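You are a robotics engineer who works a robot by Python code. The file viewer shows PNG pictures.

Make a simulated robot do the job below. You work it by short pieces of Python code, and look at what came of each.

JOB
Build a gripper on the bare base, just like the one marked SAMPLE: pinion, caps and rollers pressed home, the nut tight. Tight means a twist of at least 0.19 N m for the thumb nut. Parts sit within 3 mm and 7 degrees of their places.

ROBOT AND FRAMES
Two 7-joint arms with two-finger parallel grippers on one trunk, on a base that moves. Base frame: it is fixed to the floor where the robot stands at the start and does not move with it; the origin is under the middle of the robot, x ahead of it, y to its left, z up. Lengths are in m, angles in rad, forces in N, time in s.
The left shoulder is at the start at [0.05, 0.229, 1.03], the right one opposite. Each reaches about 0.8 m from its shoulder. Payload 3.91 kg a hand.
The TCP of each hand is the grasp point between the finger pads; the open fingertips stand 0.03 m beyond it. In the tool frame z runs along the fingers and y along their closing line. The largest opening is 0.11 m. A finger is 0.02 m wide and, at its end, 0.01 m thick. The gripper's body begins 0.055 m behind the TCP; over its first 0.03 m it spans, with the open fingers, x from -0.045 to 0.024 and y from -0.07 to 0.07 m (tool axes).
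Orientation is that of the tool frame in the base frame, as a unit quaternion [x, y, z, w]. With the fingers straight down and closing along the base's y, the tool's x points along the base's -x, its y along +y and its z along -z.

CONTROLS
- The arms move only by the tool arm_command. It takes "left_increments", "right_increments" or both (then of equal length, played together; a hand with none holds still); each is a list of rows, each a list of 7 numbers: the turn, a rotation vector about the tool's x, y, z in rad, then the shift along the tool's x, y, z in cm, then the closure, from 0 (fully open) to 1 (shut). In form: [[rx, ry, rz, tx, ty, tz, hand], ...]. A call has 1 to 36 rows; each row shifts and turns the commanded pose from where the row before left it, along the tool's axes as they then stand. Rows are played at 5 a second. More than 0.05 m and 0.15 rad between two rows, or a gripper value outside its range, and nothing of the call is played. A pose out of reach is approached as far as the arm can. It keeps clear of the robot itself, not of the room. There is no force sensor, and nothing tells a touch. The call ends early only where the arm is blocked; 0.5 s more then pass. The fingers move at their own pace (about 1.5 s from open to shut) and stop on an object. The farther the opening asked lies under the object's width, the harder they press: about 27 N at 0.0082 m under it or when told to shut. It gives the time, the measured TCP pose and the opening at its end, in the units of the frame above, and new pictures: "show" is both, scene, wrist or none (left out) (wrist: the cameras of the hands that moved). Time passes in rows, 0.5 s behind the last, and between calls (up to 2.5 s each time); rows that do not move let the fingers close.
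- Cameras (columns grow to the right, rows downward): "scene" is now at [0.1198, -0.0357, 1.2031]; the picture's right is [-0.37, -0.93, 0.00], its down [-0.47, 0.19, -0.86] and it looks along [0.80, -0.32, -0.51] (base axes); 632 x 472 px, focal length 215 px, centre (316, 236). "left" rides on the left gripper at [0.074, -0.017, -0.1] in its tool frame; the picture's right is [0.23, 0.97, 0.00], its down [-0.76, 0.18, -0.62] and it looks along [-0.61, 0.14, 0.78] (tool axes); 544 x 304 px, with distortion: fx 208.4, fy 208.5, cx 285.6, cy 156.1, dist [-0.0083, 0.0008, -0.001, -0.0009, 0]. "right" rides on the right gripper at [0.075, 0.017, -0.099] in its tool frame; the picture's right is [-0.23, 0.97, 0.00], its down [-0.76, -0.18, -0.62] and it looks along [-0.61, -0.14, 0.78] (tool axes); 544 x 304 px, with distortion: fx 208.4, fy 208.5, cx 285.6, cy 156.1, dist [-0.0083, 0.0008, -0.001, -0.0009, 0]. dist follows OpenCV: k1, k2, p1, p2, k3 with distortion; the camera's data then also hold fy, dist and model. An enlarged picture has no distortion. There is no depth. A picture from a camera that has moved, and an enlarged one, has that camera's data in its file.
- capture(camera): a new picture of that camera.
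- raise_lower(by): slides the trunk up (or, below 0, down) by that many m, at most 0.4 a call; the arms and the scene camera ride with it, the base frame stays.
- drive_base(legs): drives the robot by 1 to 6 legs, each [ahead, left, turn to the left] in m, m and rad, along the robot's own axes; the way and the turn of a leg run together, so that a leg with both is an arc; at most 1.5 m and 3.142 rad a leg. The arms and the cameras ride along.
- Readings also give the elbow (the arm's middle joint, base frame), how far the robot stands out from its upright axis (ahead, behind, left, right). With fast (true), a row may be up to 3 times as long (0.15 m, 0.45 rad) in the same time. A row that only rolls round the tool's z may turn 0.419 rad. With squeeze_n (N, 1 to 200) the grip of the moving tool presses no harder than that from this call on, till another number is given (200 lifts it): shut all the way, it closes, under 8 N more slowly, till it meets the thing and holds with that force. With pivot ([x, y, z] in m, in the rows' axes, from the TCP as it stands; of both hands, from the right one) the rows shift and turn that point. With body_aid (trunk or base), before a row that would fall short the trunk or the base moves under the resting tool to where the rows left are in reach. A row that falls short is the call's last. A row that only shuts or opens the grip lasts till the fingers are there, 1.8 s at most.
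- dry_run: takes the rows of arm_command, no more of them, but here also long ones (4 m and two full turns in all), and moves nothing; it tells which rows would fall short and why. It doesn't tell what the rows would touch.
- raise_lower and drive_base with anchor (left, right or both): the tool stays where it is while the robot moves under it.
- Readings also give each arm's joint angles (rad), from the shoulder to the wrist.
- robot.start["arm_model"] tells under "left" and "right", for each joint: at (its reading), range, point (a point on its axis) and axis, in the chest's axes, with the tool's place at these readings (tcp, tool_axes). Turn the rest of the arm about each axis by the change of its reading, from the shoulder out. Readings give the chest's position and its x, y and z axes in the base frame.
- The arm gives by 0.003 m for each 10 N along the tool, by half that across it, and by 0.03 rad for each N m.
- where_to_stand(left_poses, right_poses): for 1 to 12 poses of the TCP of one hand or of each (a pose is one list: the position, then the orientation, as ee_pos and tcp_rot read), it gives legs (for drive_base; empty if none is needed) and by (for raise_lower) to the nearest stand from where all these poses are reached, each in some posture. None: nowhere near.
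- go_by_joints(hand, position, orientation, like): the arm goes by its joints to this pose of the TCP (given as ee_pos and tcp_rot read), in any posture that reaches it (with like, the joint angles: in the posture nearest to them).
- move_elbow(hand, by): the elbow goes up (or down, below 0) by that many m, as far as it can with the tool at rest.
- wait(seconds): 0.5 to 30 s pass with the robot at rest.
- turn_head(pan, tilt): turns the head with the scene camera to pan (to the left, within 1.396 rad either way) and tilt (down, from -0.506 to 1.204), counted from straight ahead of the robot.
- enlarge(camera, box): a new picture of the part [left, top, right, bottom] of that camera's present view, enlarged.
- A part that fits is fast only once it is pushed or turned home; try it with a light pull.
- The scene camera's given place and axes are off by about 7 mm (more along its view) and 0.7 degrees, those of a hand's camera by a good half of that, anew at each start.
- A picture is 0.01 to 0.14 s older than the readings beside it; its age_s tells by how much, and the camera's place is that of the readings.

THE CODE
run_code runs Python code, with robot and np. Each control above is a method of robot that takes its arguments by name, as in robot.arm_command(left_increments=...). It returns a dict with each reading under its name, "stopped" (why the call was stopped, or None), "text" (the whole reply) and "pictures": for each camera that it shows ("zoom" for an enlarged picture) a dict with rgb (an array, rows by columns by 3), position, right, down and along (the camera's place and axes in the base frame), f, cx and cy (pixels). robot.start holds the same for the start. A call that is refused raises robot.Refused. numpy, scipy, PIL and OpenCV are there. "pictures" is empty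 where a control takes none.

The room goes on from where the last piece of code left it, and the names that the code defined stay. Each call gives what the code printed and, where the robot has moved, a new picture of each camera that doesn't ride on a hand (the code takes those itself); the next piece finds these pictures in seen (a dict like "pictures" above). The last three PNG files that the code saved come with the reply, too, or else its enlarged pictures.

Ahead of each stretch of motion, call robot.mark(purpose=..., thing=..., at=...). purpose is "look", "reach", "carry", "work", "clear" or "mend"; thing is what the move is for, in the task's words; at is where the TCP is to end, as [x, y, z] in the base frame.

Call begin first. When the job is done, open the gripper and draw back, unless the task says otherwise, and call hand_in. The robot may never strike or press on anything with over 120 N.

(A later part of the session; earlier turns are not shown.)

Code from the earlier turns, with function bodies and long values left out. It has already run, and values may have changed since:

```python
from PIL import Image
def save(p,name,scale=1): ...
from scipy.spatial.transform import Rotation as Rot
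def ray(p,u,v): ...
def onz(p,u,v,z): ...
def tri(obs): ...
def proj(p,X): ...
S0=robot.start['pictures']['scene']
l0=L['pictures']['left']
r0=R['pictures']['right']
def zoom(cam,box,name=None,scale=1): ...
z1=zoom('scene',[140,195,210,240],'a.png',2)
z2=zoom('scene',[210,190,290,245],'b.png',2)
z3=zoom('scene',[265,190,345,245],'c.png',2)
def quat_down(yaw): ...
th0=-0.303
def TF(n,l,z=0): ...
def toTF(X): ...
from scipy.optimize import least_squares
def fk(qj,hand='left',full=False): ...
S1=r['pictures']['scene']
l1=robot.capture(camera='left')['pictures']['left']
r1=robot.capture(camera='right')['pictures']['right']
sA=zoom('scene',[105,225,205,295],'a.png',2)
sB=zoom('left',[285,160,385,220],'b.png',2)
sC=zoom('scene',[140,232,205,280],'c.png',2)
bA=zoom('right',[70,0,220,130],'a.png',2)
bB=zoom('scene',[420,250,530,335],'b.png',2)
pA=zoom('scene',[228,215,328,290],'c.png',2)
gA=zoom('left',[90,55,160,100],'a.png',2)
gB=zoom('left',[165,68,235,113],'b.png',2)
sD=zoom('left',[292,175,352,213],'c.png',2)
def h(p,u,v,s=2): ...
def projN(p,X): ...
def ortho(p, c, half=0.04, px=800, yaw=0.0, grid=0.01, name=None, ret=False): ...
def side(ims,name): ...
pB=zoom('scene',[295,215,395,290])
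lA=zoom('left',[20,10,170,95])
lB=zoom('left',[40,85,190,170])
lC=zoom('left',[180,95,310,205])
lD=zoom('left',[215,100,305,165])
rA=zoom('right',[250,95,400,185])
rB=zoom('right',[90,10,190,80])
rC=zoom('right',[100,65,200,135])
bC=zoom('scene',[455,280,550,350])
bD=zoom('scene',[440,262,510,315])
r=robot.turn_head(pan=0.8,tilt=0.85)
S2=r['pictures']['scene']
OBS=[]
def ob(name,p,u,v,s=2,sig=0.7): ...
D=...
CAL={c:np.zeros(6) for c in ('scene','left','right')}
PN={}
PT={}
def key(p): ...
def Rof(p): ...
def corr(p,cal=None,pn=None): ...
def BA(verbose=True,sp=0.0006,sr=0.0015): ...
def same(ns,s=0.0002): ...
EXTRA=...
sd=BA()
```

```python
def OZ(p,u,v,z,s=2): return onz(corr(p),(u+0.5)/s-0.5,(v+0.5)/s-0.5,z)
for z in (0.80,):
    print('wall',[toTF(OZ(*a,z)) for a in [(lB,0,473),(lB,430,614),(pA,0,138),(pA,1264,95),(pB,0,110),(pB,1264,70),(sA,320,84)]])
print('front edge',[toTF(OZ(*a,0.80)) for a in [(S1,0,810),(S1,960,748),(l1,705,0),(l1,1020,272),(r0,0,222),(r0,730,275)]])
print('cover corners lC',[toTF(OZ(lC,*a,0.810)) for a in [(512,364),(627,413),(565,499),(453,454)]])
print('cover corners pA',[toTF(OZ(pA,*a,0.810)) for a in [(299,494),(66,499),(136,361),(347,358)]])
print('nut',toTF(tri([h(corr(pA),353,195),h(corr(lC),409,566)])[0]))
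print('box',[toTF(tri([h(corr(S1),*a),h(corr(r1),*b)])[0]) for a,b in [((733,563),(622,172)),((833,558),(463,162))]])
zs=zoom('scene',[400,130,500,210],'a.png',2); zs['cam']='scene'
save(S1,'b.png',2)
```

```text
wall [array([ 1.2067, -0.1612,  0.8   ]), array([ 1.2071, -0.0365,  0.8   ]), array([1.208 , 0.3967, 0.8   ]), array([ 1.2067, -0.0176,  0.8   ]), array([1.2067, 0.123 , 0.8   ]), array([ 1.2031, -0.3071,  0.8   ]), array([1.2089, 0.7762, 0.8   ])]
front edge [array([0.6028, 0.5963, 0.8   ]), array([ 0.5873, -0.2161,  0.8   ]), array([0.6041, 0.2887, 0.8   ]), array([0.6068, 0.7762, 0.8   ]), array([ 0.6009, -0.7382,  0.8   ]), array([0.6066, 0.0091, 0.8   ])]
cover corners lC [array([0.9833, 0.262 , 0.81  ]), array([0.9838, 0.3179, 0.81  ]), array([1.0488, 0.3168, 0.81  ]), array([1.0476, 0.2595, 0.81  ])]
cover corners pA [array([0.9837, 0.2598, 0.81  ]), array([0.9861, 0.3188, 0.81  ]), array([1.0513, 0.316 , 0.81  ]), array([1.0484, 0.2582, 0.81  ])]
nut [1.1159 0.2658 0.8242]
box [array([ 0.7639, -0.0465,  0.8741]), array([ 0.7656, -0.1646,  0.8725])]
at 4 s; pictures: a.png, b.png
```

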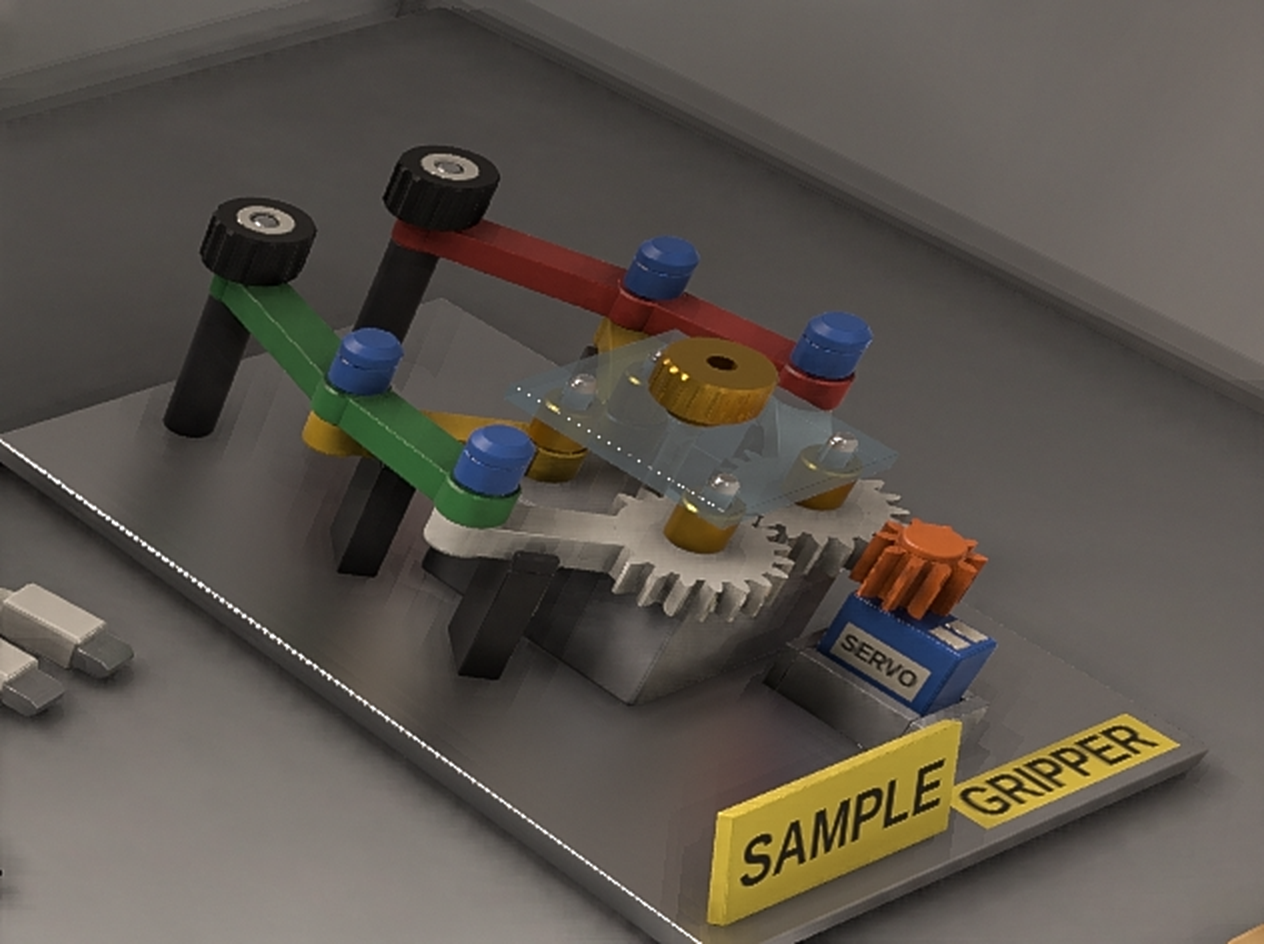

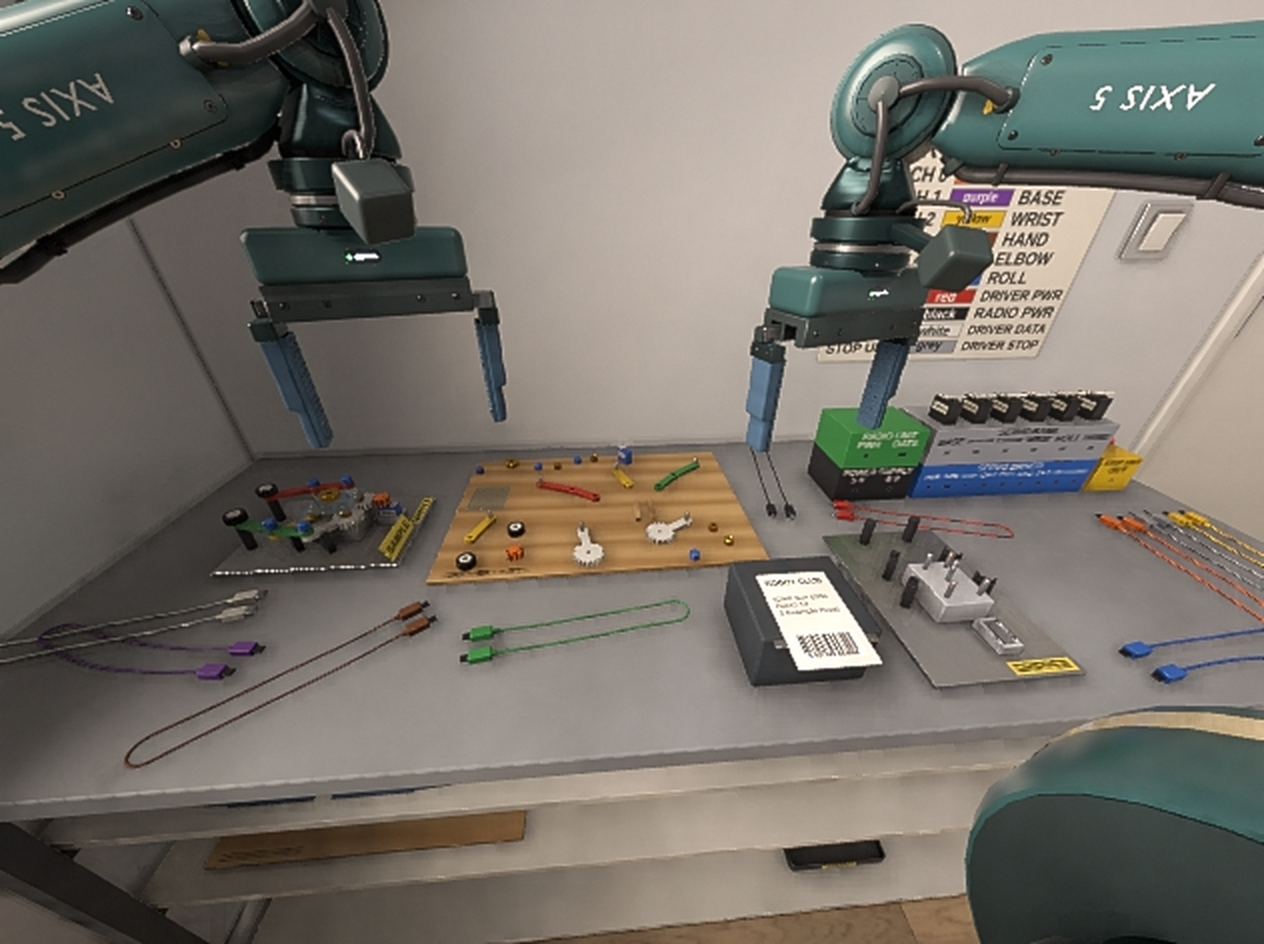

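```python
for k,a in dict(s_nut=(720,363),s_pinion=(934,540),s_GL=(723,482),s_GR=(843,440),s_YL=(582,381),s_rollL=(265,220),s_rollR=(449,166),s_capGL=(498,441),s_capYL=(372,343),s_capYR=(667,251),s_capGR=(839,326)).items(): ob(k,zs,*a,sig=1.0)
for k,a in dict(s_rollR=(351,267),s_capYR=(652,221),s_capGR=(862,201)).items(): ob(k,sA,*a,sig=1.0)
ob('nut',pA,353,195); ob('nut',lC,409,566,sig=1.5)
EXTRA+=[same(['s_capGL','s_capYL','s_capYR','s_capGR'],0.0003),same(['s_rollL','s_rollR'],0.0003)]
sd=BA()
def frame(GL,GR,fw):
    o=(GL+GR)/2; f=(fw-o)[:2]; f/=np.linalg.norm(f); return o,f,np.array([-f[1],f[0]])
o,f,l=frame(PT['s_GL'],PT['s_GR'],(PT['s_rollL']+PT['s_rollR'])/2)
for n in PT:
    if n.startswith('s_'): d=PT[n]-o; print(n,np.array([d[:2]@f,d[:2]@l,PT[n][2]])*1000)
o,f,l=frame(PT['GL'],PT['GR'],(PT['postL']+PT['postR'])/2); print(o,np.arctan2(f[1],f[0]))
for n in ('GL','GR','YL','YR','postL','postR'): d=PT[n]-o; print(n,np.array([d[:2]@f,d[:2]@l,PT[n][2]])*1000)
robot.mark(purpose='reach',thing='gear link',at=[0.88,-0.145,0.95])
r=robot.drive_base(legs=[[0,0,-1.52]]); print(r['text']); S3=r['pictures']['scene']; S3['cam']='scene'
```

```text
rms 0.5899637233391034
scene [ -2.0295  -6.8209 -10.9799  -1.8723   5.0103   1.8971] sd [1.6555 2.265  1.989  1.9145 2.4126 1.8106]
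left [-4.8794 -3.6846  1.4727  0.5328  4.2137  1.0274] sd [1.7929 2.1236 2.3902 2.6795 2.4959 2.7271]
right [ 0.2183  3.8544  2.601  -0.2328  6.3787 -1.4945] sd [1.8326 2.2611 2.551  4.0279 3.6941 3.1103]
s_GL [  0.1064  20.2142 861.6876]
s_GR [ -0.1064 -20.2142 861.7593]
s_YL [ 46.3756  13.812  861.8773]
s_capGL [ 32.1086  58.9543 865.927 ]
s_capYL [ 77.5518  52.6988 865.9234]
s_nut [ 24.9573   0.1883 874.1559]
s_pinion [-30.3667 -20.4161 852.0511]
s_rollL [135.1449  33.3119 867.0614]
s_capGR [ 31.4559 -57.2418 865.809 ]
s_capYR [ 77.4797 -50.9252 865.8033]
s_rollR [135.1591 -33.3119 867.1061]
[ 0.604  -0.5185  0.8618] -0.2814156183357103
GL [  0.0811  20.3309 861.8105]
GR [ -0.0811 -20.3309 861.8829]
YL [ 45.948   14.0913 862.0624]
YR [ 46.1913 -14.3812 861.8277]
postL [134.9144  33.1928 846.2895]
postR [134.7548 -33.1928 846.231 ]
clock: 8.1
left_ee_pos: [0.3327, -0.4509, 1.1065]
left_tcp_rot: [0.688, 0.726, 0.001, 0.0]
left_gripper_width: 0.1099
left_joint angles: [2.0, 0.126, -1.311, 1.171, -1.269, 2.007, -1.972]
left_elbow: [0.5675, -0.315, 1.1662]
right_ee_pos: [0.0159, -0.3849, 1.0808]
right_tcp_rot: [0.688, 0.725, 0.0, 0.001]
right_gripper_width: 0.11
right_joint angles: [-0.234, 2.276, 0.627, 1.808, -0.831, 1.662, -2.559]
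right_elbow: [-0.1479, -0.1372, 1.2312]
trunk travel left (down, up): [-0.25, 0.253]
robot x, y, heading: [0.2955, 0.0042, -1.515]
stands out: [0.498, 0.295, 0.318, 0.532]
chest position: [0.3002, 0.0004, 1.0299]
chest axes: [[0.0529, -0.9986, 0.0], [0.9986, 0.0529, -0.0002], [0.0002, 0.0, 1.0]]
head pan, tilt: [0.799, 0.85]
at 8 s; pictures: scene
```

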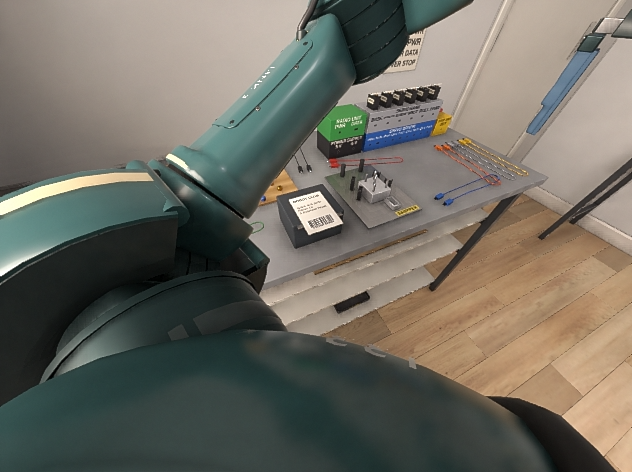

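```python
zb3=zoom('scene',[345,160,425,220],'a.png',2); zb3['cam']='scene'
hd=-1.518; c0=np.array([0.3002,0.0004])
seen_=set()
for n in (1.08,1.11,1.125,1.14,1.15,1.16,1.175):
  for l in (-0.1,0.0,0.1,0.2,0.3):
    r=robot.where_to_stand(left_poses=[list(TF(n,l,0.84))+list(quat_down(th0+0.6))])
    lg=r.get('legs')
    if lg:
        x,y=lg[0][:2]; hh=sum(a[2] for a in lg); w=c0+np.array([x*np.cos(hd)-y*np.sin(hd),x*np.sin(hd)+y*np.cos(hd)]); t=toTF([*w,0])
        print(n,l,lg,r['by'],'n,l,head',t[:2],round(hd+hh-th0,2))
    else: print(n,l,lg)
```

```text
1.08 -0.1 [[0.15, 0.0, 0.0]] 0.0 n,l,head [ 0.3387 -0.0506] -1.22
1.08 0.0 [[0.15, 0.0, 0.0]] 0.0 n,l,head [ 0.3387 -0.0506] -1.22
1.08 0.1 [[0.15, 0.0, 0.0]] 0.0 n,l,head [ 0.3387 -0.0506] -1.22
1.08 0.2 [[-0.075, 0.075, 0.0]] 0.0 n,l,head [0.3306 0.1864] -1.22
1.08 0.3 [[-0.225, 0.15, 0.0]] 0.0 n,l,head [0.3486 0.3531] -1.22
1.11 -0.1 [[0.15, 0.0, 0.0]] 0.0 n,l,head [ 0.3387 -0.0506] -1.22
1.11 0.0 [[0.15, 0.0, 0.0]] 0.0 n,l,head [ 0.3387 -0.0506] -1.22
1.11 0.1 [[0.15, 0.0, 0.0]] 0.0 n,l,head [ 0.3387 -0.0506] -1.22
1.11 0.2 [[-0.075, 0.075, 0.0]] 0.0 n,l,head [0.3306 0.1864] -1.22
1.11 0.3 [[-0.225, 0.15, 0.0]] 0.0 n,l,head [0.3486 0.3531] -1.22
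1.125 -0.1 [[0.15, 0.0, 0.0]] 0.0 n,l,head [ 0.3387 -0.0506] -1.22
1.125 0.0 [[0.15, 0.0, 0.0]] 0.0 n,l,head [ 0.3387 -0.0506] -1.22
1.125 0.1 [[0.15, 0.0, 0.0]] 0.0 n,l,head [ 0.3387 -0.0506] -1.22
1.125 0.2 [[-0.075, 0.075, 0.0]] 0.0 n,l,head [0.3306 0.1864] -1.22
1.125 0.3 [[-0.225, 0.15, 0.0]] 0.0 n,l,head [0.3486 0.3531] -1.22
1.14 -0.1 [[0.15, 0.0, 0.0]] 0.0 n,l,head [ 0.3387 -0.0506] -1.22
1.14 0.0 [[0.15, 0.0, 0.0]] 0.0 n,l,head [ 0.3387 -0.0506] -1.22
1.14 0.1 [[0.15, 0.0, 0.0]] 0.0 n,l,head [ 0.3387 -0.0506] -1.22
1.14 0.2 [[-0.075, 0.075, 0.0]] 0.0 n,l,head [0.3306 0.1864] -1.22
1.14 0.3 [[-0.225, 0.15, 0.0]] 0.0 n,l,head [0.3486 0.3531] -1.22
1.15 -0.1 [[0.15, 0.0, 0.0], [0.0, 0.0, -0.262]] 0.0 n,l,head [ 0.3387 -0.0506] -1.48
1.15 0.0 [[0.15, 0.0, 0.0]] 0.0 n,l,head [ 0.3387 -0.0506] -1.22
1.15 0.1 None
1.15 0.2 None
1.15 0.3 [[-0.225, 0.15, 0.0]] 0.0 n,l,head [0.3486 0.3531] -1.22
1.16 -0.1 None
1.16 0.0 None
1.16 0.1 None
1.16 0.2 None
1.16 0.3 [[-0.225, 0.15, 0.0], [0.0, 0.0, -0.262]] 0.0 n,l,head [0.3486 0.3531] -1.48
1.175 -0.1 None
1.175 0.0 None
1.175 0.1 None
1.175 0.2 None
1.175 0.3 None
at 8 s; pictures: scene, a.png
```

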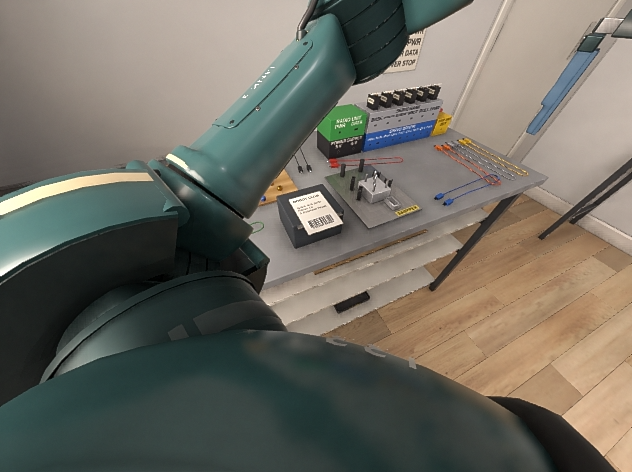

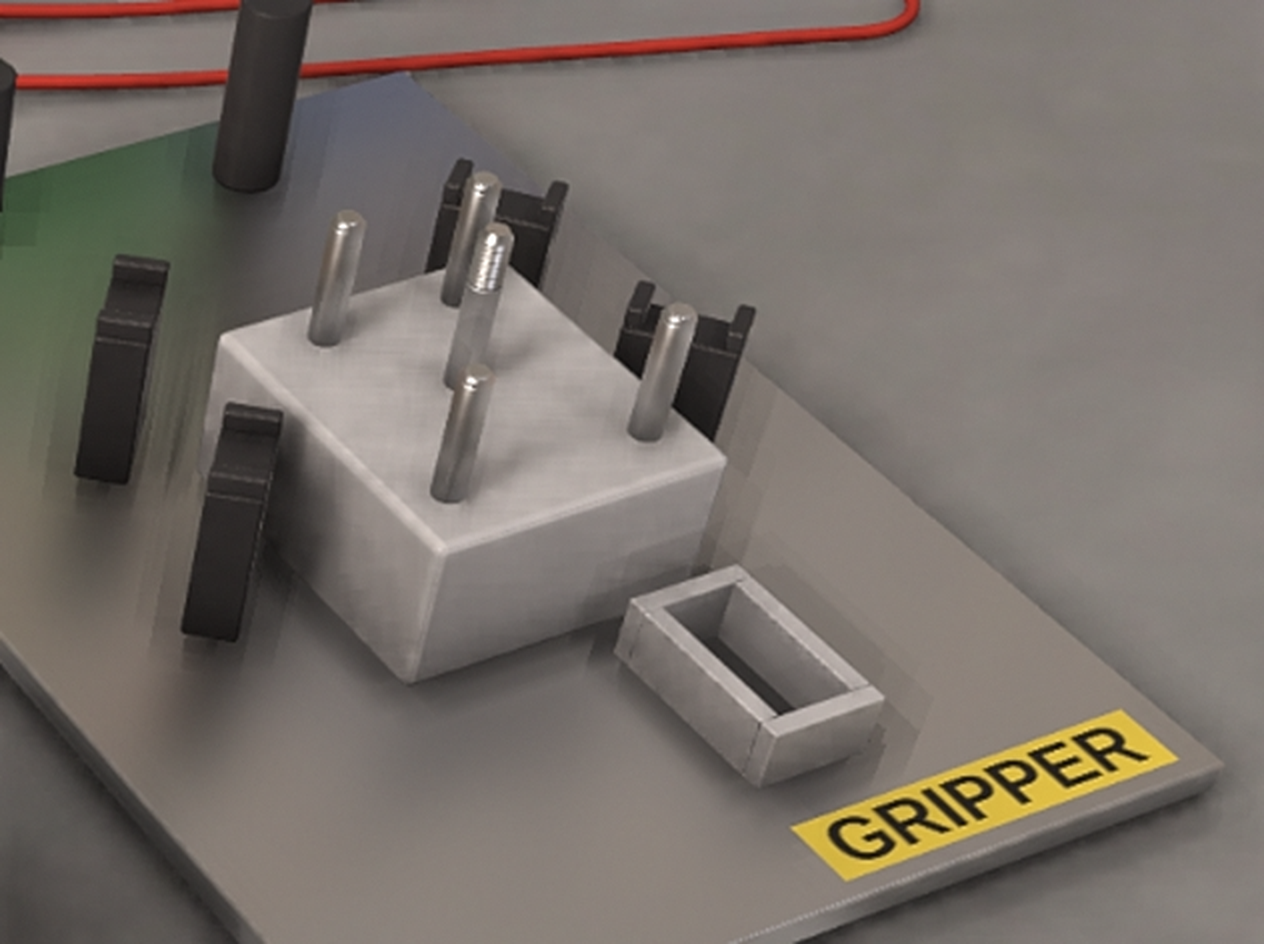

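```python
robot.mark(purpose='reach',thing='gear link',at=[0.86,-0.143,0.90])
r=robot.drive_base(legs=[[0.038,0.049,0]]); print(r['text']); S4=r['pictures']['scene']; S4['cam']='scene'
print(toTF(np.array(r['chest position'])))
LAST=r
```

```text
clock: 9.4
left_ee_pos: [0.3842, -0.4858, 1.1066]
left_tcp_rot: [0.688, 0.726, 0.001, 0.0]
left_gripper_width: 0.1099
left_joint angles: [2.0, 0.126, -1.311, 1.171, -1.267, 2.007, -1.972]
left_elbow: [0.6169, -0.3511, 1.1644]
right_ee_pos: [0.0657, -0.4207, 1.0814]
right_tcp_rot: [0.688, 0.725, 0.0, 0.001]
right_gripper_width: 0.11
right_joint angles: [-0.234, 2.278, 0.627, 1.808, -0.831, 1.662, -2.559]
right_elbow: [-0.0978, -0.1734, 1.2315]
trunk travel left (down, up): [-0.25, 0.253]
robot x, y, heading: [0.3504, -0.0338, -1.516]
stands out: [0.497, 0.295, 0.318, 0.532]
chest position: [0.3535, -0.0356, 1.03]
chest axes: [[0.0529, -0.9986, 0.0001], [0.9986, 0.0529, 0.0], [0.0, 0.0001, 1.0]]
head pan, tilt: [0.799, 0.85]
[0.348  0.0715 1.03  ]
at 9 s; pictures: scene
```

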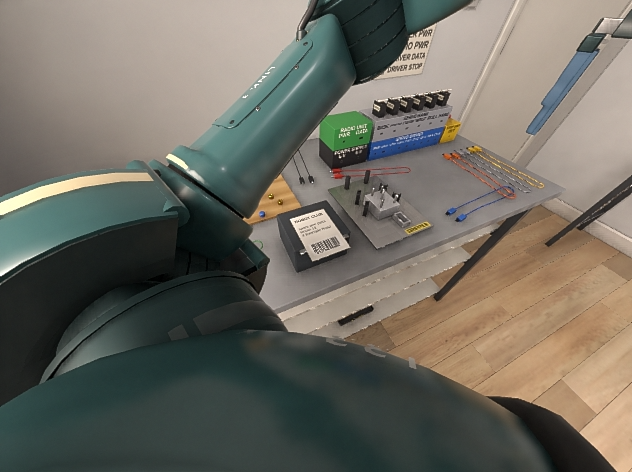

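```python
from scipy.interpolate import CubicSpline
D2R=np.pi/180
def Rtool(psi,tilt=0.0): return Rot.from_euler('z',psi*D2R+th0)*Rot.from_euler('x',np.pi)*Rot.from_euler('y',tilt*D2R)
def read_psi(r):
    M=Rot.from_quat(r['left_tcp_rot']).as_matrix(); return (np.arctan2(M[1,0],M[0,0])-th0)/D2R
CMD=np.array([0.3842,-0.4864,1.1062,read_psi(LAST)-360,0.0]); print(CMD)
GRIP=0.0
LOG=[]
def wcl(w): return float(np.clip(1-w/0.11,0,1))
def mkpath(wps,v=0.04,w=0.13,blend=0.03,start=None,acc=0.012,vend=None):
    # wps: list of [x,y,z,psi,tilt]; returns poses, one per row, eased, with rounded corners
    P=np.array([CMD if start is None else start]+[list(a) for a in wps],float)
    sc=np.array([1,1,1,D2R*v/w,D2R*v/w]); Q=P*sc
    keep=[0]+[i for i in range(1,len(Q)) if np.linalg.norm(Q[i]-Q[i-1])>1e-7]; Q=Q[keep]
    if len(Q)==1: return [P[-1]]
    pts=[Q[0]]
    for i in range(1,len(Q)-1):
        a,b=Q[i-1]-Q[i],Q[i+1]-Q[i]; la,lb=np.linalg.norm(a),np.linalg.norm(b)
        ra=min(blend,la*(0.5 if i>1 else 0.6)); rb=min(blend*1.5,lb*(0.5 if i<len(Q)-2 else 0.6))
        A,B=Q[i]+a/la*ra,Q[i]+b/lb*rb
        for t in np.linspace(0,1,12): pts.append((1-t)**2*A+2*t*(1-t)*Q[i]+t*t*B)
    pts.append(Q[-1]); pts=np.array(pts)
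    d=np.diff(pts,axis=0); ds=np.maximum(np.linalg.norm(d[:,:3],axis=1),np.linalg.norm(d[:,3:],axis=1))+1e-12
    s=np.r_[0,np.cumsum(ds)]; Ltot=s[-1]
    for n in range(1,200):
        st=np.minimum(np.minimum(np.arange(1,n+1)*acc,np.arange(n,0,-1)*(vend or acc)),v)
        if st.sum()>=Ltot-1e-9: break
    ss=np.cumsum(st)*Ltot/st.sum()
    return [np.array([np.interp(x,s,pts[:,j]) for j in range(5)])/sc for x in ss]
def torows(poses,grip,start=None):
    prev=CMD if start is None else start; rows=[]
    g=grip if hasattr(grip,'__len__') else [grip]*len(poses)
    for p,gg in zip(poses,g):
        R0,R1=Rtool(*prev[3:]),Rtool(*p[3:])
        rows.append([float(a) for a in np.r_[(R0.inv()*R1).as_rotvec(),R0.inv().apply(p[:3]-prev[:3])*100,gg]]); prev=p
    return rows
def status(r):
    e=(np.array(r['left_ee_pos'])-CMD[:3])*1000; er=(Rot.from_quat(r['left_tcp_rot'])*Rtool(*CMD[3:]).inv()).as_rotvec()/D2R
    print('t',r['clock'],'stopped',r['stopped'],'| pos',r['left_ee_pos'],'err mm',np.round(e,1),'rot deg',np.round(er,2),'w',r['left_gripper_width'],'\n  q',r['left_joint angles'],'elbowTF',np.round(toTF(r['left_elbow']),3),'chest',r['chest position'])
def play(poses,grip=None,**kw):
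    global CMD,GRIP,LAST
    grip=GRIP if grip is None else grip
    g=list(grip) if hasattr(grip,'__len__') else [grip]*len(poses)
    for i in range(0,len(poses),36):
        ps=poses[i:i+36]; r=robot.arm_command(left_increments=torows(ps,g[i:i+36]),**kw)
        CMD=np.array(ps[-1],float); GRIP=g[i:i+36][-1]; LAST=r; LOG.append((CMD.copy(),r))
        if r['stopped']: print('!!!! STOPPED',r['text']); raise RuntimeError('stopped')
    status(r); return r
def move(wps,grip=None,kw={},**k): return play(mkpath(wps,**k),grip,**kw)
def dry(wps,**k):
    ps=mkpath(wps,**k); r=robot.dry_run(left_increments=torows(ps,GRIP)); print(len(ps),'rows:',r['text']); return r
def W(n,l,z,psi,tilt=0): return np.r_[TF(n,l,z),psi,tilt]
dry([W(0.70,-0.26,0.97,-215)])
r=dry([W(0.70,-0.26,0.97,-215),W(0.8625,0.121,0.93,-137.5),W(0.8625,0.121,0.84,-137.5)])
print(r.keys())
```

```text
[   0.3842   -0.4864    1.1062 -249.5605    0.    ]
9 rows: every row is in reach
21 rows: every row is in reach
dict_keys(['stopped', 'text', 'every row is in reach', 'pictures'])
at 9 s; pictures: scene
```

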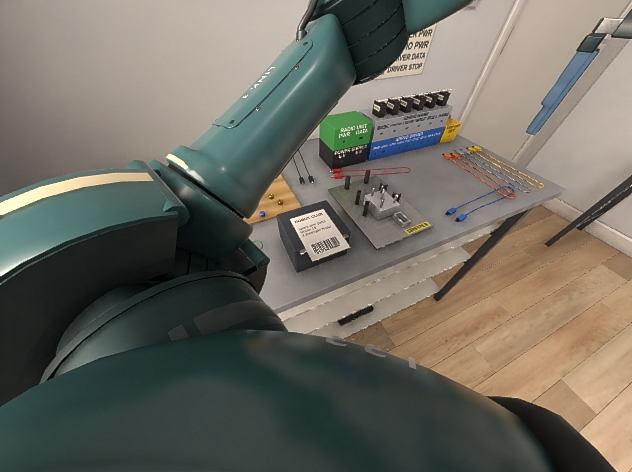

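```python
def zoom(cam,box,name=None,scale=1):
    r=robot.enlarge(camera=cam,box=[int(round(b)) for b in box]); p=r['pictures']['zoom']; p['cam']=cam; p['cmd']=CMD.copy(); p['rd']=LAST
    if name: save(p,name,scale)
    return p
def cap(cam='left',name=None,scale=2):
    p=robot.capture(camera=cam)['pictures'][cam]; p['cam']=cam; p['cmd']=CMD.copy(); p['rd']=LAST
    if name: save(p,name,scale)
    return p
zb4=zoom('scene',[340,168,430,235])
robot.mark(purpose='reach',thing='gear link',at=[0.86,-0.143,0.90])
move([W(0.70,-0.25,0.97,-215)])
l5=cap('left','a.png'); save(zb4,'b.png',2)
```

```text
t 11.6 stopped None | pos [0.594, -0.4483, 0.9694] err mm [ 0.5 -0.8 -0.6] rot deg [ 0.05  0.1  -0.1 ] w 0.1099 
  q [2.051, 0.88, -1.758, 1.862, -1.227, 1.662, -1.571] elbowTF [0.86  0.006 1.124] chest [0.3538, -0.0358, 1.0296]
at 12 s; pictures: scene, a.png, b.png
```

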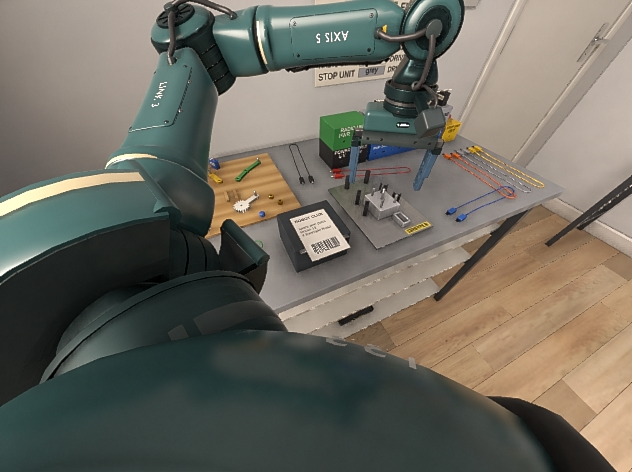

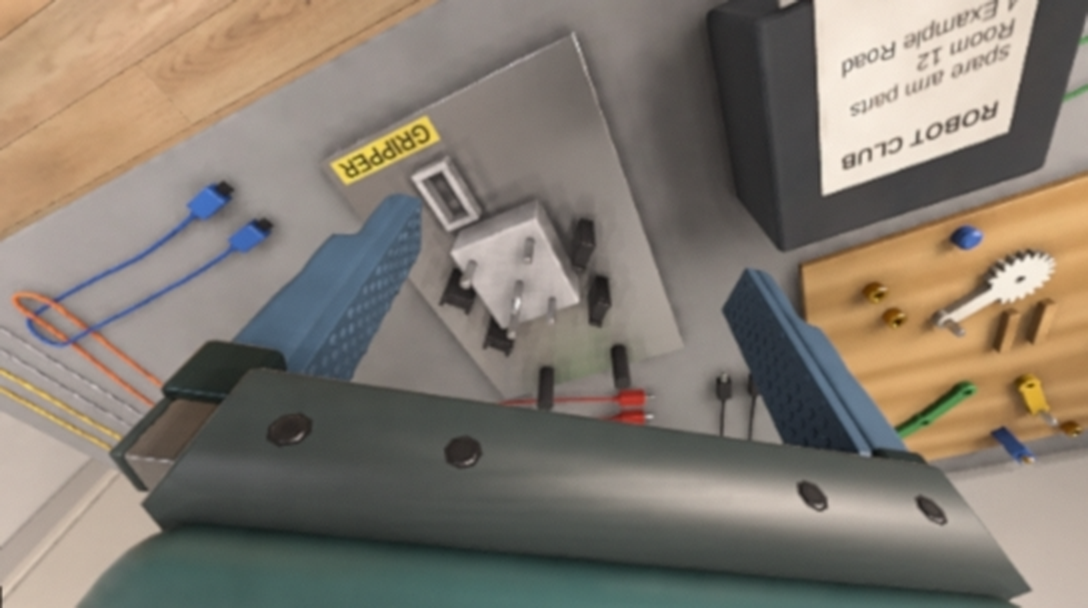

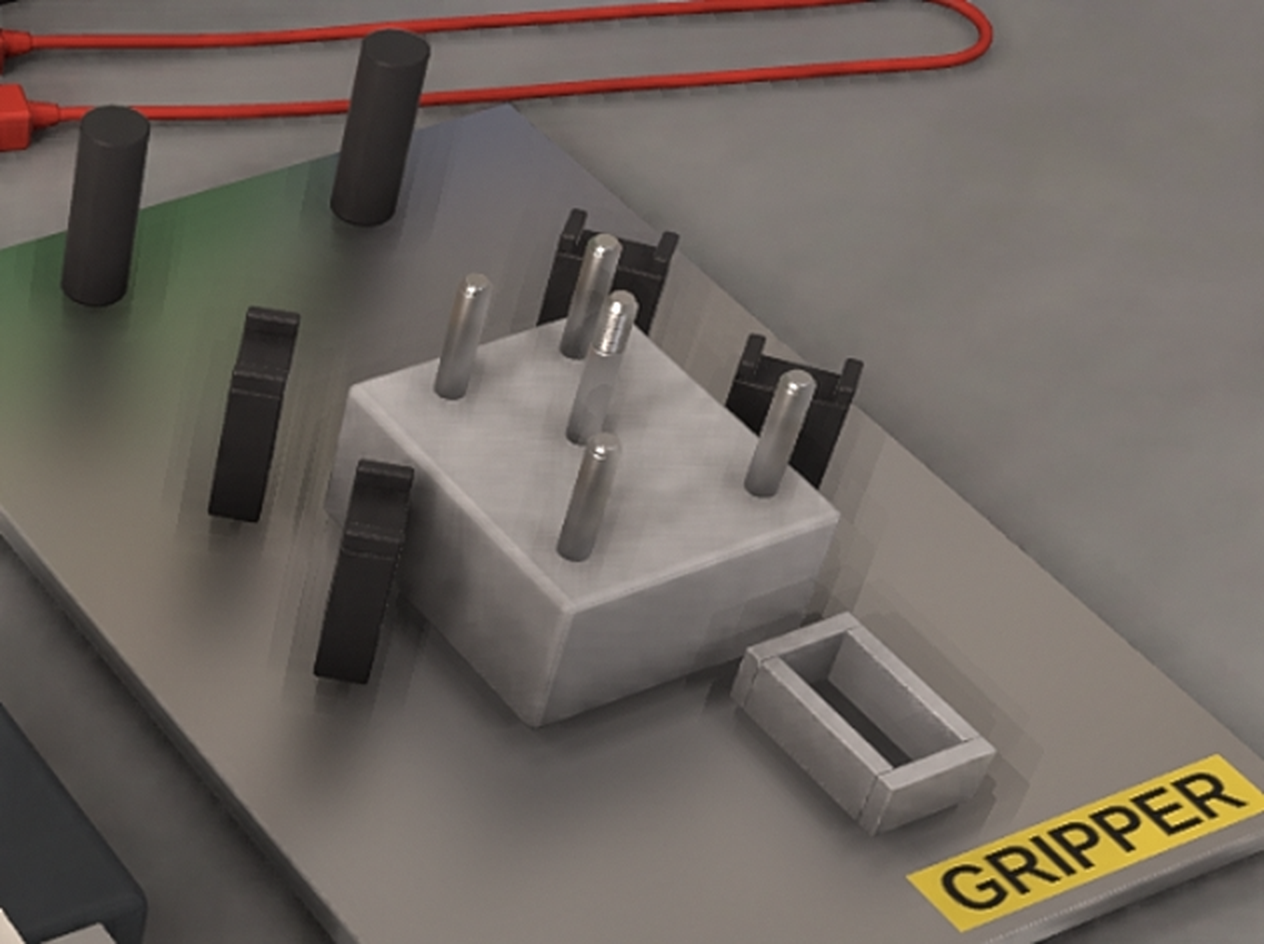

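```python
b5a=zoom('left',[212,115,312,180],'a.png',2)
b5b=zoom('left',[195,70,295,127],'b.png',2)
b5c=zoom('left',[255,150,355,207])
b5d=zoom('left',[415,105,544,235],'c.png',2)
f5a=zoom('left',[150,85,240,136]); f5b=zoom('left',[345,125,435,176])
g5=zoom('scene',[335,70,465,200])
```

```text
at 12 s; pictures: a.png, b.png, c.png
```

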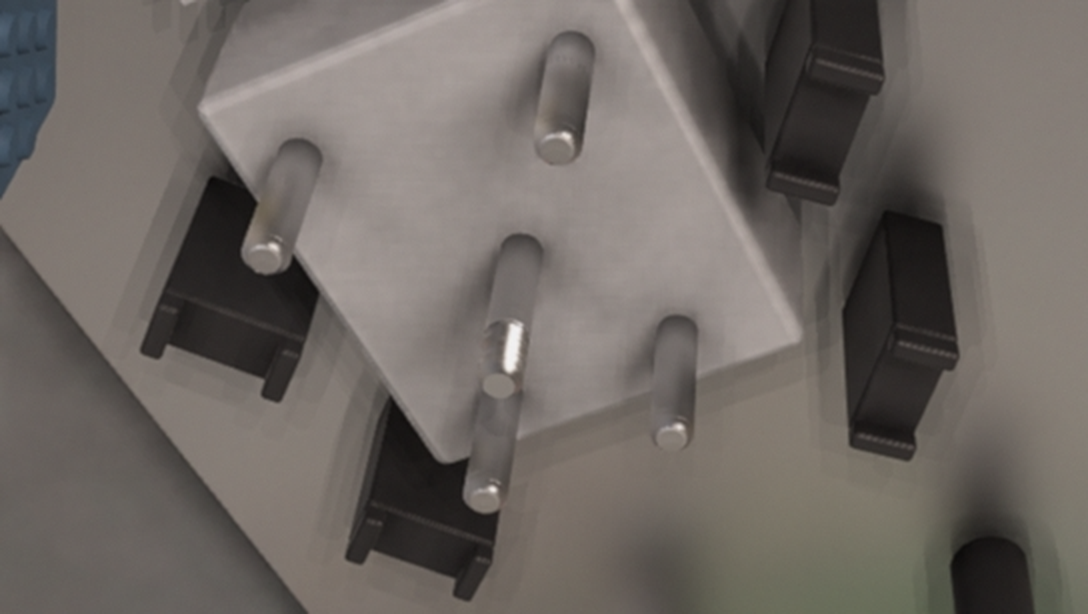

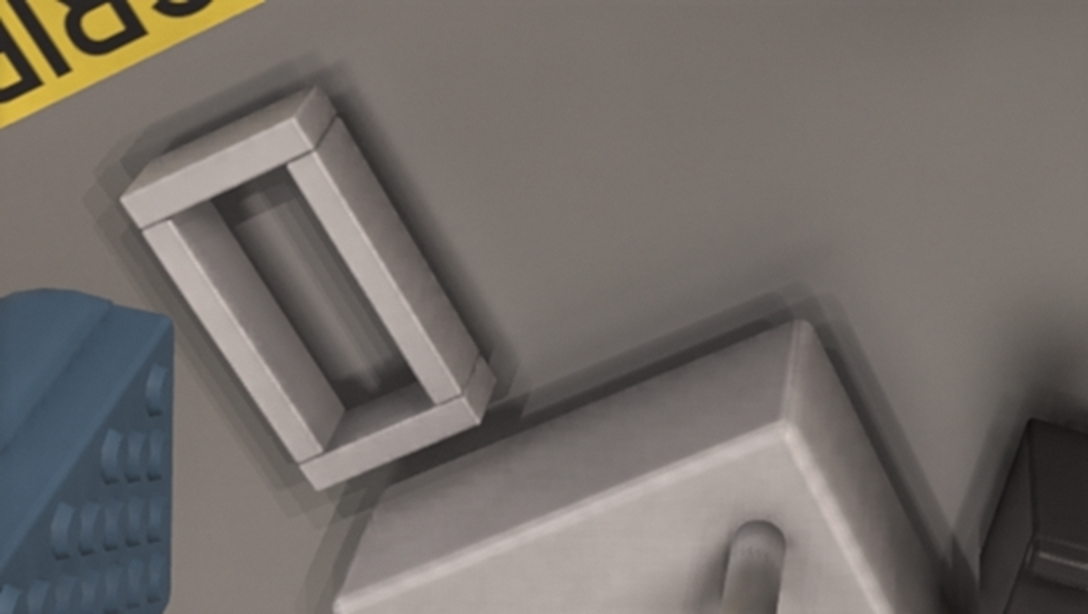

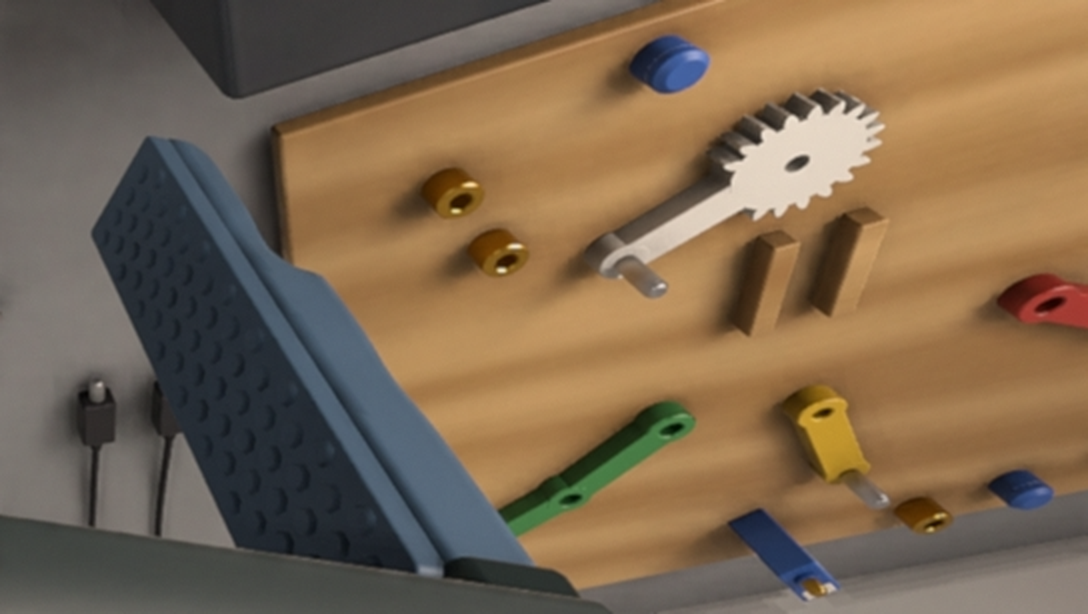

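```python
side([Image.fromarray(f5a['rgb']).resize((816,460)),Image.fromarray(f5b['rgb']).resize((816,460))],'a.png'); save(g5,'b.png',2); save(b5c,'c.png',2); print(f5a['rgb'].shape)
```

```text
(307, 544, 3)
at 12 s; pictures: a.png, b.png, c.png
```

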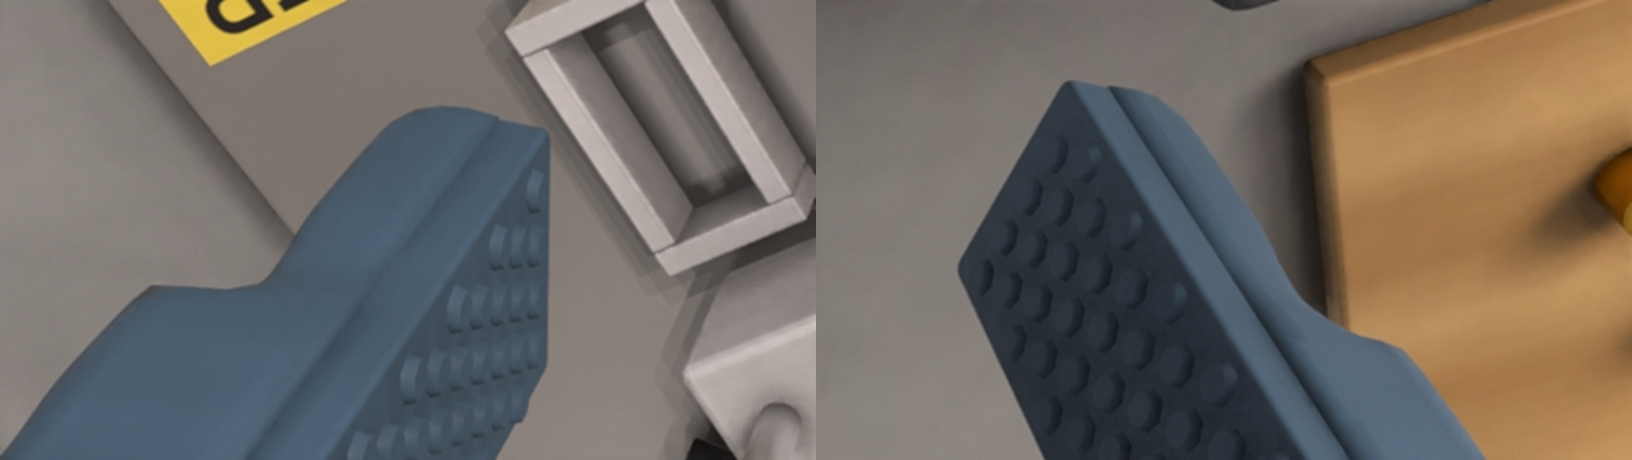

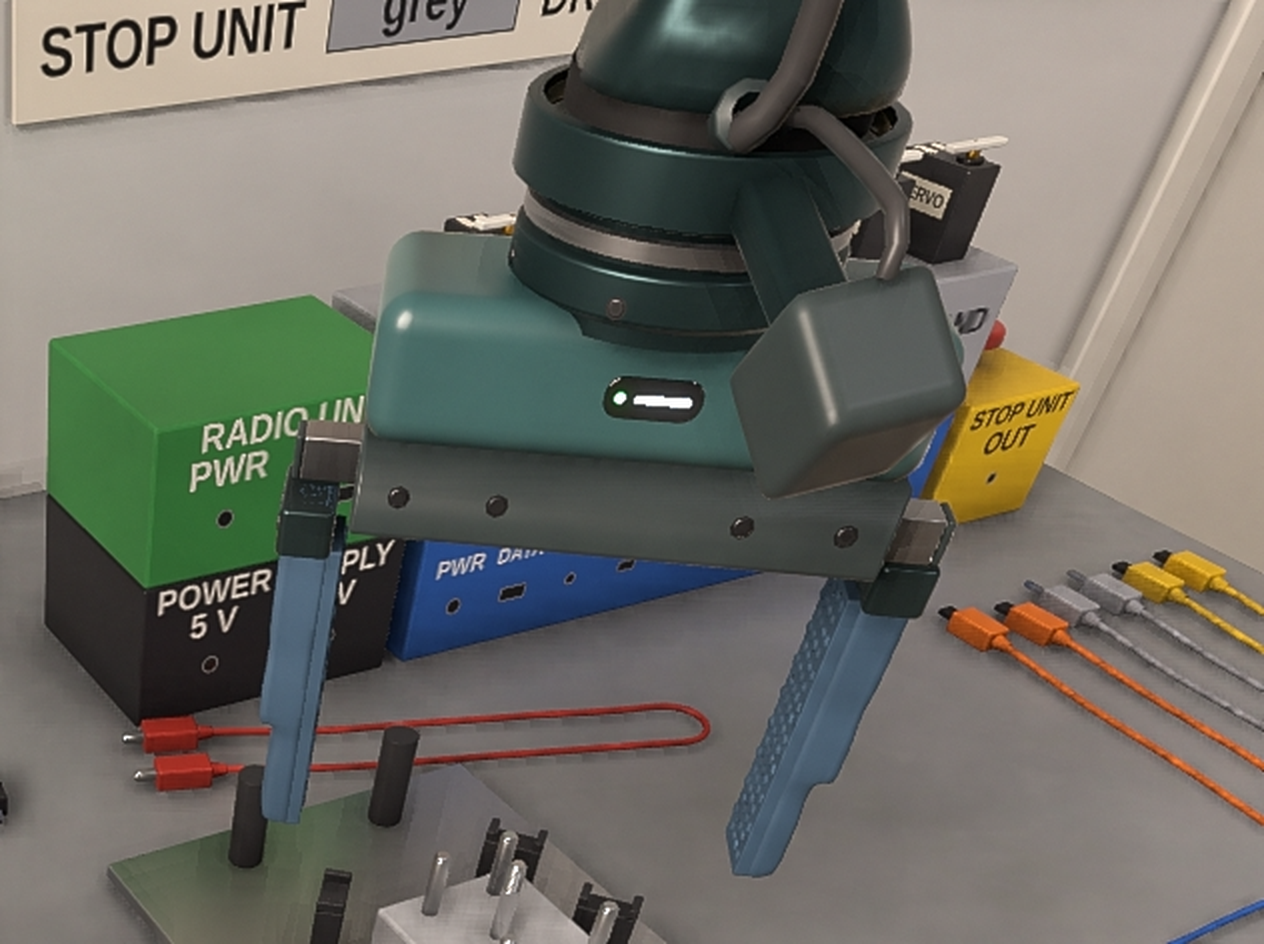

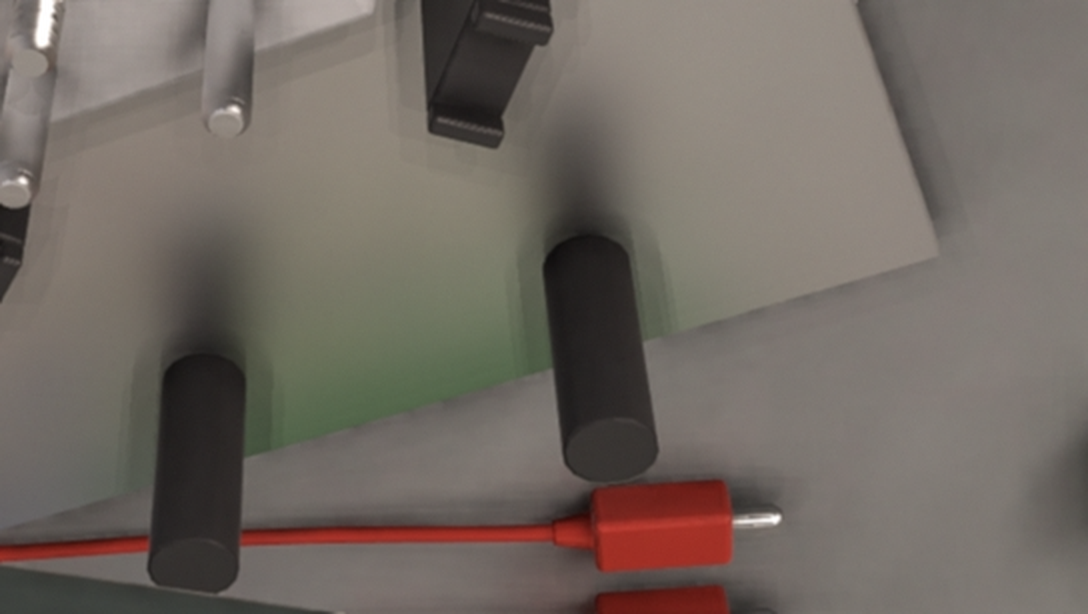

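```python
def obs(p,d,sig=0.7,s=2):
    for k,a in d.items(): ob(k,p,*a,s=s,sig=sig)
obs(b5a,dict(GL=(558,145),GR=(264,254),YL=(672,435),YR=(484,495),screw=(498,384)))
obs(b5a,dict(blk_nr=(202,108),blk_fl=(798,337)),1.5)
obs(b5b,dict(h_nl=(287,165),h_nr=(170,221),h_fr=(321,456),h_fl=(436,404))); obs(b5b,dict(blk_nl=(789,431)),1.5)
obs(b5c,dict(postL=(611,449),postR=(194,565)))
obs(b5d,dict(cap4=(683,69),sp4=(461,200),sp3=(507,260),gear2=(797,162),gear2pin=(657,289),grnend=(672,427),grnmid=(571,498),yel2=(823,411),yel2pin=(879,501),sp2=(932,520),cap3=(1035,494),redend=(1049,305)),0.8)
obs(b5d,dict(servoshaft=(822,590)),1.5)
obs(zb4,dict(GL=(604,442),GR=(797,378),YL=(476,281),YR=(604,242),screw=(622,299),postL=(115,126),postR=(396,48),h_nl=(893,768),h_nr=(963,741),h_fr=(843,631),h_fl=(775,657)))
obs(zb4,dict(blk_nl=(568,610),blk_nr=(836,516),blk_fl=(353,390)),1.5)
obs(zb3,dict(GL=(476,373),GR=(680,311),YL=(348,218),YR=(484,180),screw=(496,231),h_nl=(777,715),h_nr=(852,690),h_fr=(734,584),h_fl=(664,608)))
obs(bB,dict(screw=(667,340))); obs(bA,dict(screw=(447,291)),1.2)
EXTRA+=[same(['h_nl','h_nr','h_fr','h_fl']),same(['blk_nl','blk_nr','blk_fl'])]
l0['rd']=robot.start
def camtool(p):
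    Rt=Rot.from_quat(p['rd']['left_tcp_rot']); return Rt.inv().apply(p['position']-np.array(p['rd']['left_ee_pos'])),Rt.inv()*Rot.from_matrix(Rof(p))
CT=[camtool(l0),camtool(l5)]
for t,Rr in CT: print(t*1000,Rr.as_matrix().T.ravel())
tC=np.mean([c[0] for c in CT],0); RC=Rot.concatenate([c[1] for c in CT]).mean()
def intool(p,cal=None):
    cal=CAL['left'] if cal is None else cal
    o=dict(p); o['position']=tC+RC.apply(cal[:3]); o['right'],o['down'],o['along']=(RC*Rot.from_rotvec(cal[3:])).as_matrix().T; return o
sd=BA()
for p,u,v in [(f5b,256,79),(f5b,142,267),(f5a,549,128),(f5a,547,365)]:
    print(onz(intool(p),u/1.5,v/1.5,0.03)*1000, onz(intool(p,np.zeros(6)),u/1.5,v/1.5,0.03)*1000)
```

```text
[ 73.5    -16.2004 -99.8326] [ 0.2286  0.9735  0.0043 -0.761   0.1815 -0.6228 -0.6071  0.1391  0.7823]
[ 73.6314 -16.414  -98.3536] [ 0.2254  0.9743  0.0012 -0.7624  0.1772 -0.6224 -0.6066  0.1394  0.7827]
rms 0.6007207600792966
scene [-0.9506 -5.8878 -9.2678 -2.717   3.856   1.8636] sd [1.0868 1.9332 1.5296 1.5794 2.2019 1.713 ]
left [-6.1136 -4.1784  3.0453  2.557   6.2404  1.4045] sd [1.3495 1.7466 2.0622 2.0573 1.9862 2.1916]
right [-0.3022  3.3047  4.6751 -0.1442  6.9703 -3.4886] sd [1.6104 2.0589 2.1067 3.6568 3.4898 2.6838]
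[11.4734 55.8272 30.    ] [ 8.4079 64.3146 30.    ]
[-7.7355 55.4952 30.    ] [-11.5951  63.9629  30.    ]
[ 11.3934 -55.6726  30.    ] [  8.354  -51.6609  30.    ]
[ -7.7982 -55.5894  30.    ] [-11.7213 -51.6503  30.    ]
at 12 s; pictures: none, as the robot has not moved
```

```python
tC=np.array([0.074,-0.0167,-0.0995])
FING=[(f5b,256/1.5,79/1.5,1,1,0.1099),(f5b,142/1.5,267/1.5,-1,1,0.1099),(f5a,549/1.5,128/1.5,1,-1,0.1099),(f5a,547/1.5,365/1.5,-1,-1,0.1099)]
def fingres(pt):
    cal=pt['_cal'][1]; X=np.array([onz(intool(p,cal),u,v,0.03) for p,u,v,sx,sy,w in FING])
    sx=np.array([f[3] for f in FING]); sy=np.array([f[4] for f in FING]); w=np.array([f[5] for f in FING])
    a=np.mean(X[:,0]*sx); b=np.mean(X[:,1]*sy-w/2)
    return np.r_[(X[:,0]-sx*a)/0.0003,(X[:,1]-sy*(w/2+b))/0.0002,(b-0.0002)/0.0003]
EXTRA.append(fingres)
sd=BA()
for p,u,v,sx,sy,w in FING: print(onz(intool(p),u,v,0.03)*1000)
def setbase():
    global BO,BF,BL,BYAW
    nom=np.array([[0,20],[0,-20],[45.6,14],[45.6,-14],[134,33],[134,-33]])/1000; X=np.array([PT[n][:2] for n in('GL','GR','YL','YR','postL','postR')])
    A=nom-nom.mean(0);B=X-X.mean(0); BYAW=np.arctan2((A[:,0]*B[:,1]-A[:,1]*B[:,0]).sum(),(A*B).sum())
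    BO=(PT['GL']+PT['GR'])/2; BO[2]=0; BF=np.array([np.cos(BYAW),np.sin(BYAW),0]); BL=np.array([-np.sin(BYAW),np.cos(BYAW),0])
def toB(X): d=np.array(X)-BO; return np.array([d@BF,d@BL,d[2]])*1000
def fromB(f,l,z): return BO+(f*BF+l*BL)/1000+np.array([0,0,z/1000])
setbase(); print(BO,BYAW,(BYAW-th0)/D2R)
for n in ('GL','GR','YL','YR','screw','postL','postR','h_nl','h_nr','h_fr','h_fl','blk_nl','blk_nr','blk_fl'): print(n,np.round(toB(PT[n]),2))
for n in ('gear1','gear1pin','gear2','gear2pin','sp2','cap3','yel2'): print(n,PT[n])
zb=PT['blk_nl'][2]
side([ortho(corr(b5a),fromB(35,0,zb*1000),0.07,700,BYAW),ortho(corr(b5a),fromB(35,0,zb*1000+5),0.07,700,BYAW)],'a.png')
side([ortho(corr(zb4),fromB(35,0,zb*1000),0.07,700,BYAW),ortho(corr(zb4),fromB(35,0,zb*1000+5),0.07,700,BYAW)],'b.png')
```

```text
rms 0.6025470803477164
scene [-1.5785 -5.7401 -8.1358 -2.6259  4.1219  1.4619] sd [0.9279 1.0697 0.8813 1.5725 1.6028 1.2695]
left [-6.1985 -2.7409  5.5713  2.687   6.1483  1.1439] sd [0.2681 0.3257 0.7778 2.0301 1.5635 1.3733]
right [-0.6118  4.3949  6.7028 -0.4036  6.9473 -4.1578] sd [1.3723 1.6261 1.1238 3.6689 3.0954 2.3707]
[ 9.6304 55.4967 30.    ]
[-9.4696 55.1686 30.    ]
[  9.5203 -55.3827  30.    ]
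[ -9.5668 -55.2968  30.    ]
[ 0.6074 -0.5216  0.    ] -0.2832464558450702 1.1317947105027941
GL [  0.1   20.38 857.53]
GR [ -0.1  -20.38 857.64]
YL [ 46.27  14.14 857.78]
YR [ 46.28 -14.17 857.53]
screw [ 26.18  -0.87 862.81]
postL [136.03  33.3  841.65]
postR [135.75 -33.12 841.63]
h_nl [-53.14 -13.02 813.88]
h_nr [-52.99 -28.67 813.81]
h_fr [-21.79 -28.96 813.7 ]
h_fl [-22.22 -12.94 813.84]
blk_nl [-10.07  28.73 831.59]
blk_nr [-10.49 -29.57 831.59]
blk_fl [ 55.93  28.75 831.61]
gear1 [ 0.8648 -0.1451  0.8122]
gear1pin [ 0.914  -0.1505  0.8269]
gear2 [ 0.8695 -0.2572  0.8123]
gear2pin [ 0.8807 -0.3063  0.8267]
sp2 [ 1.1242 -0.2336  0.8142]
cap3 [ 1.1255 -0.2012  0.8157]
yel2 [ 1.0122 -0.2622  0.8125]
at 12 s; pictures: a.png, b.png
```

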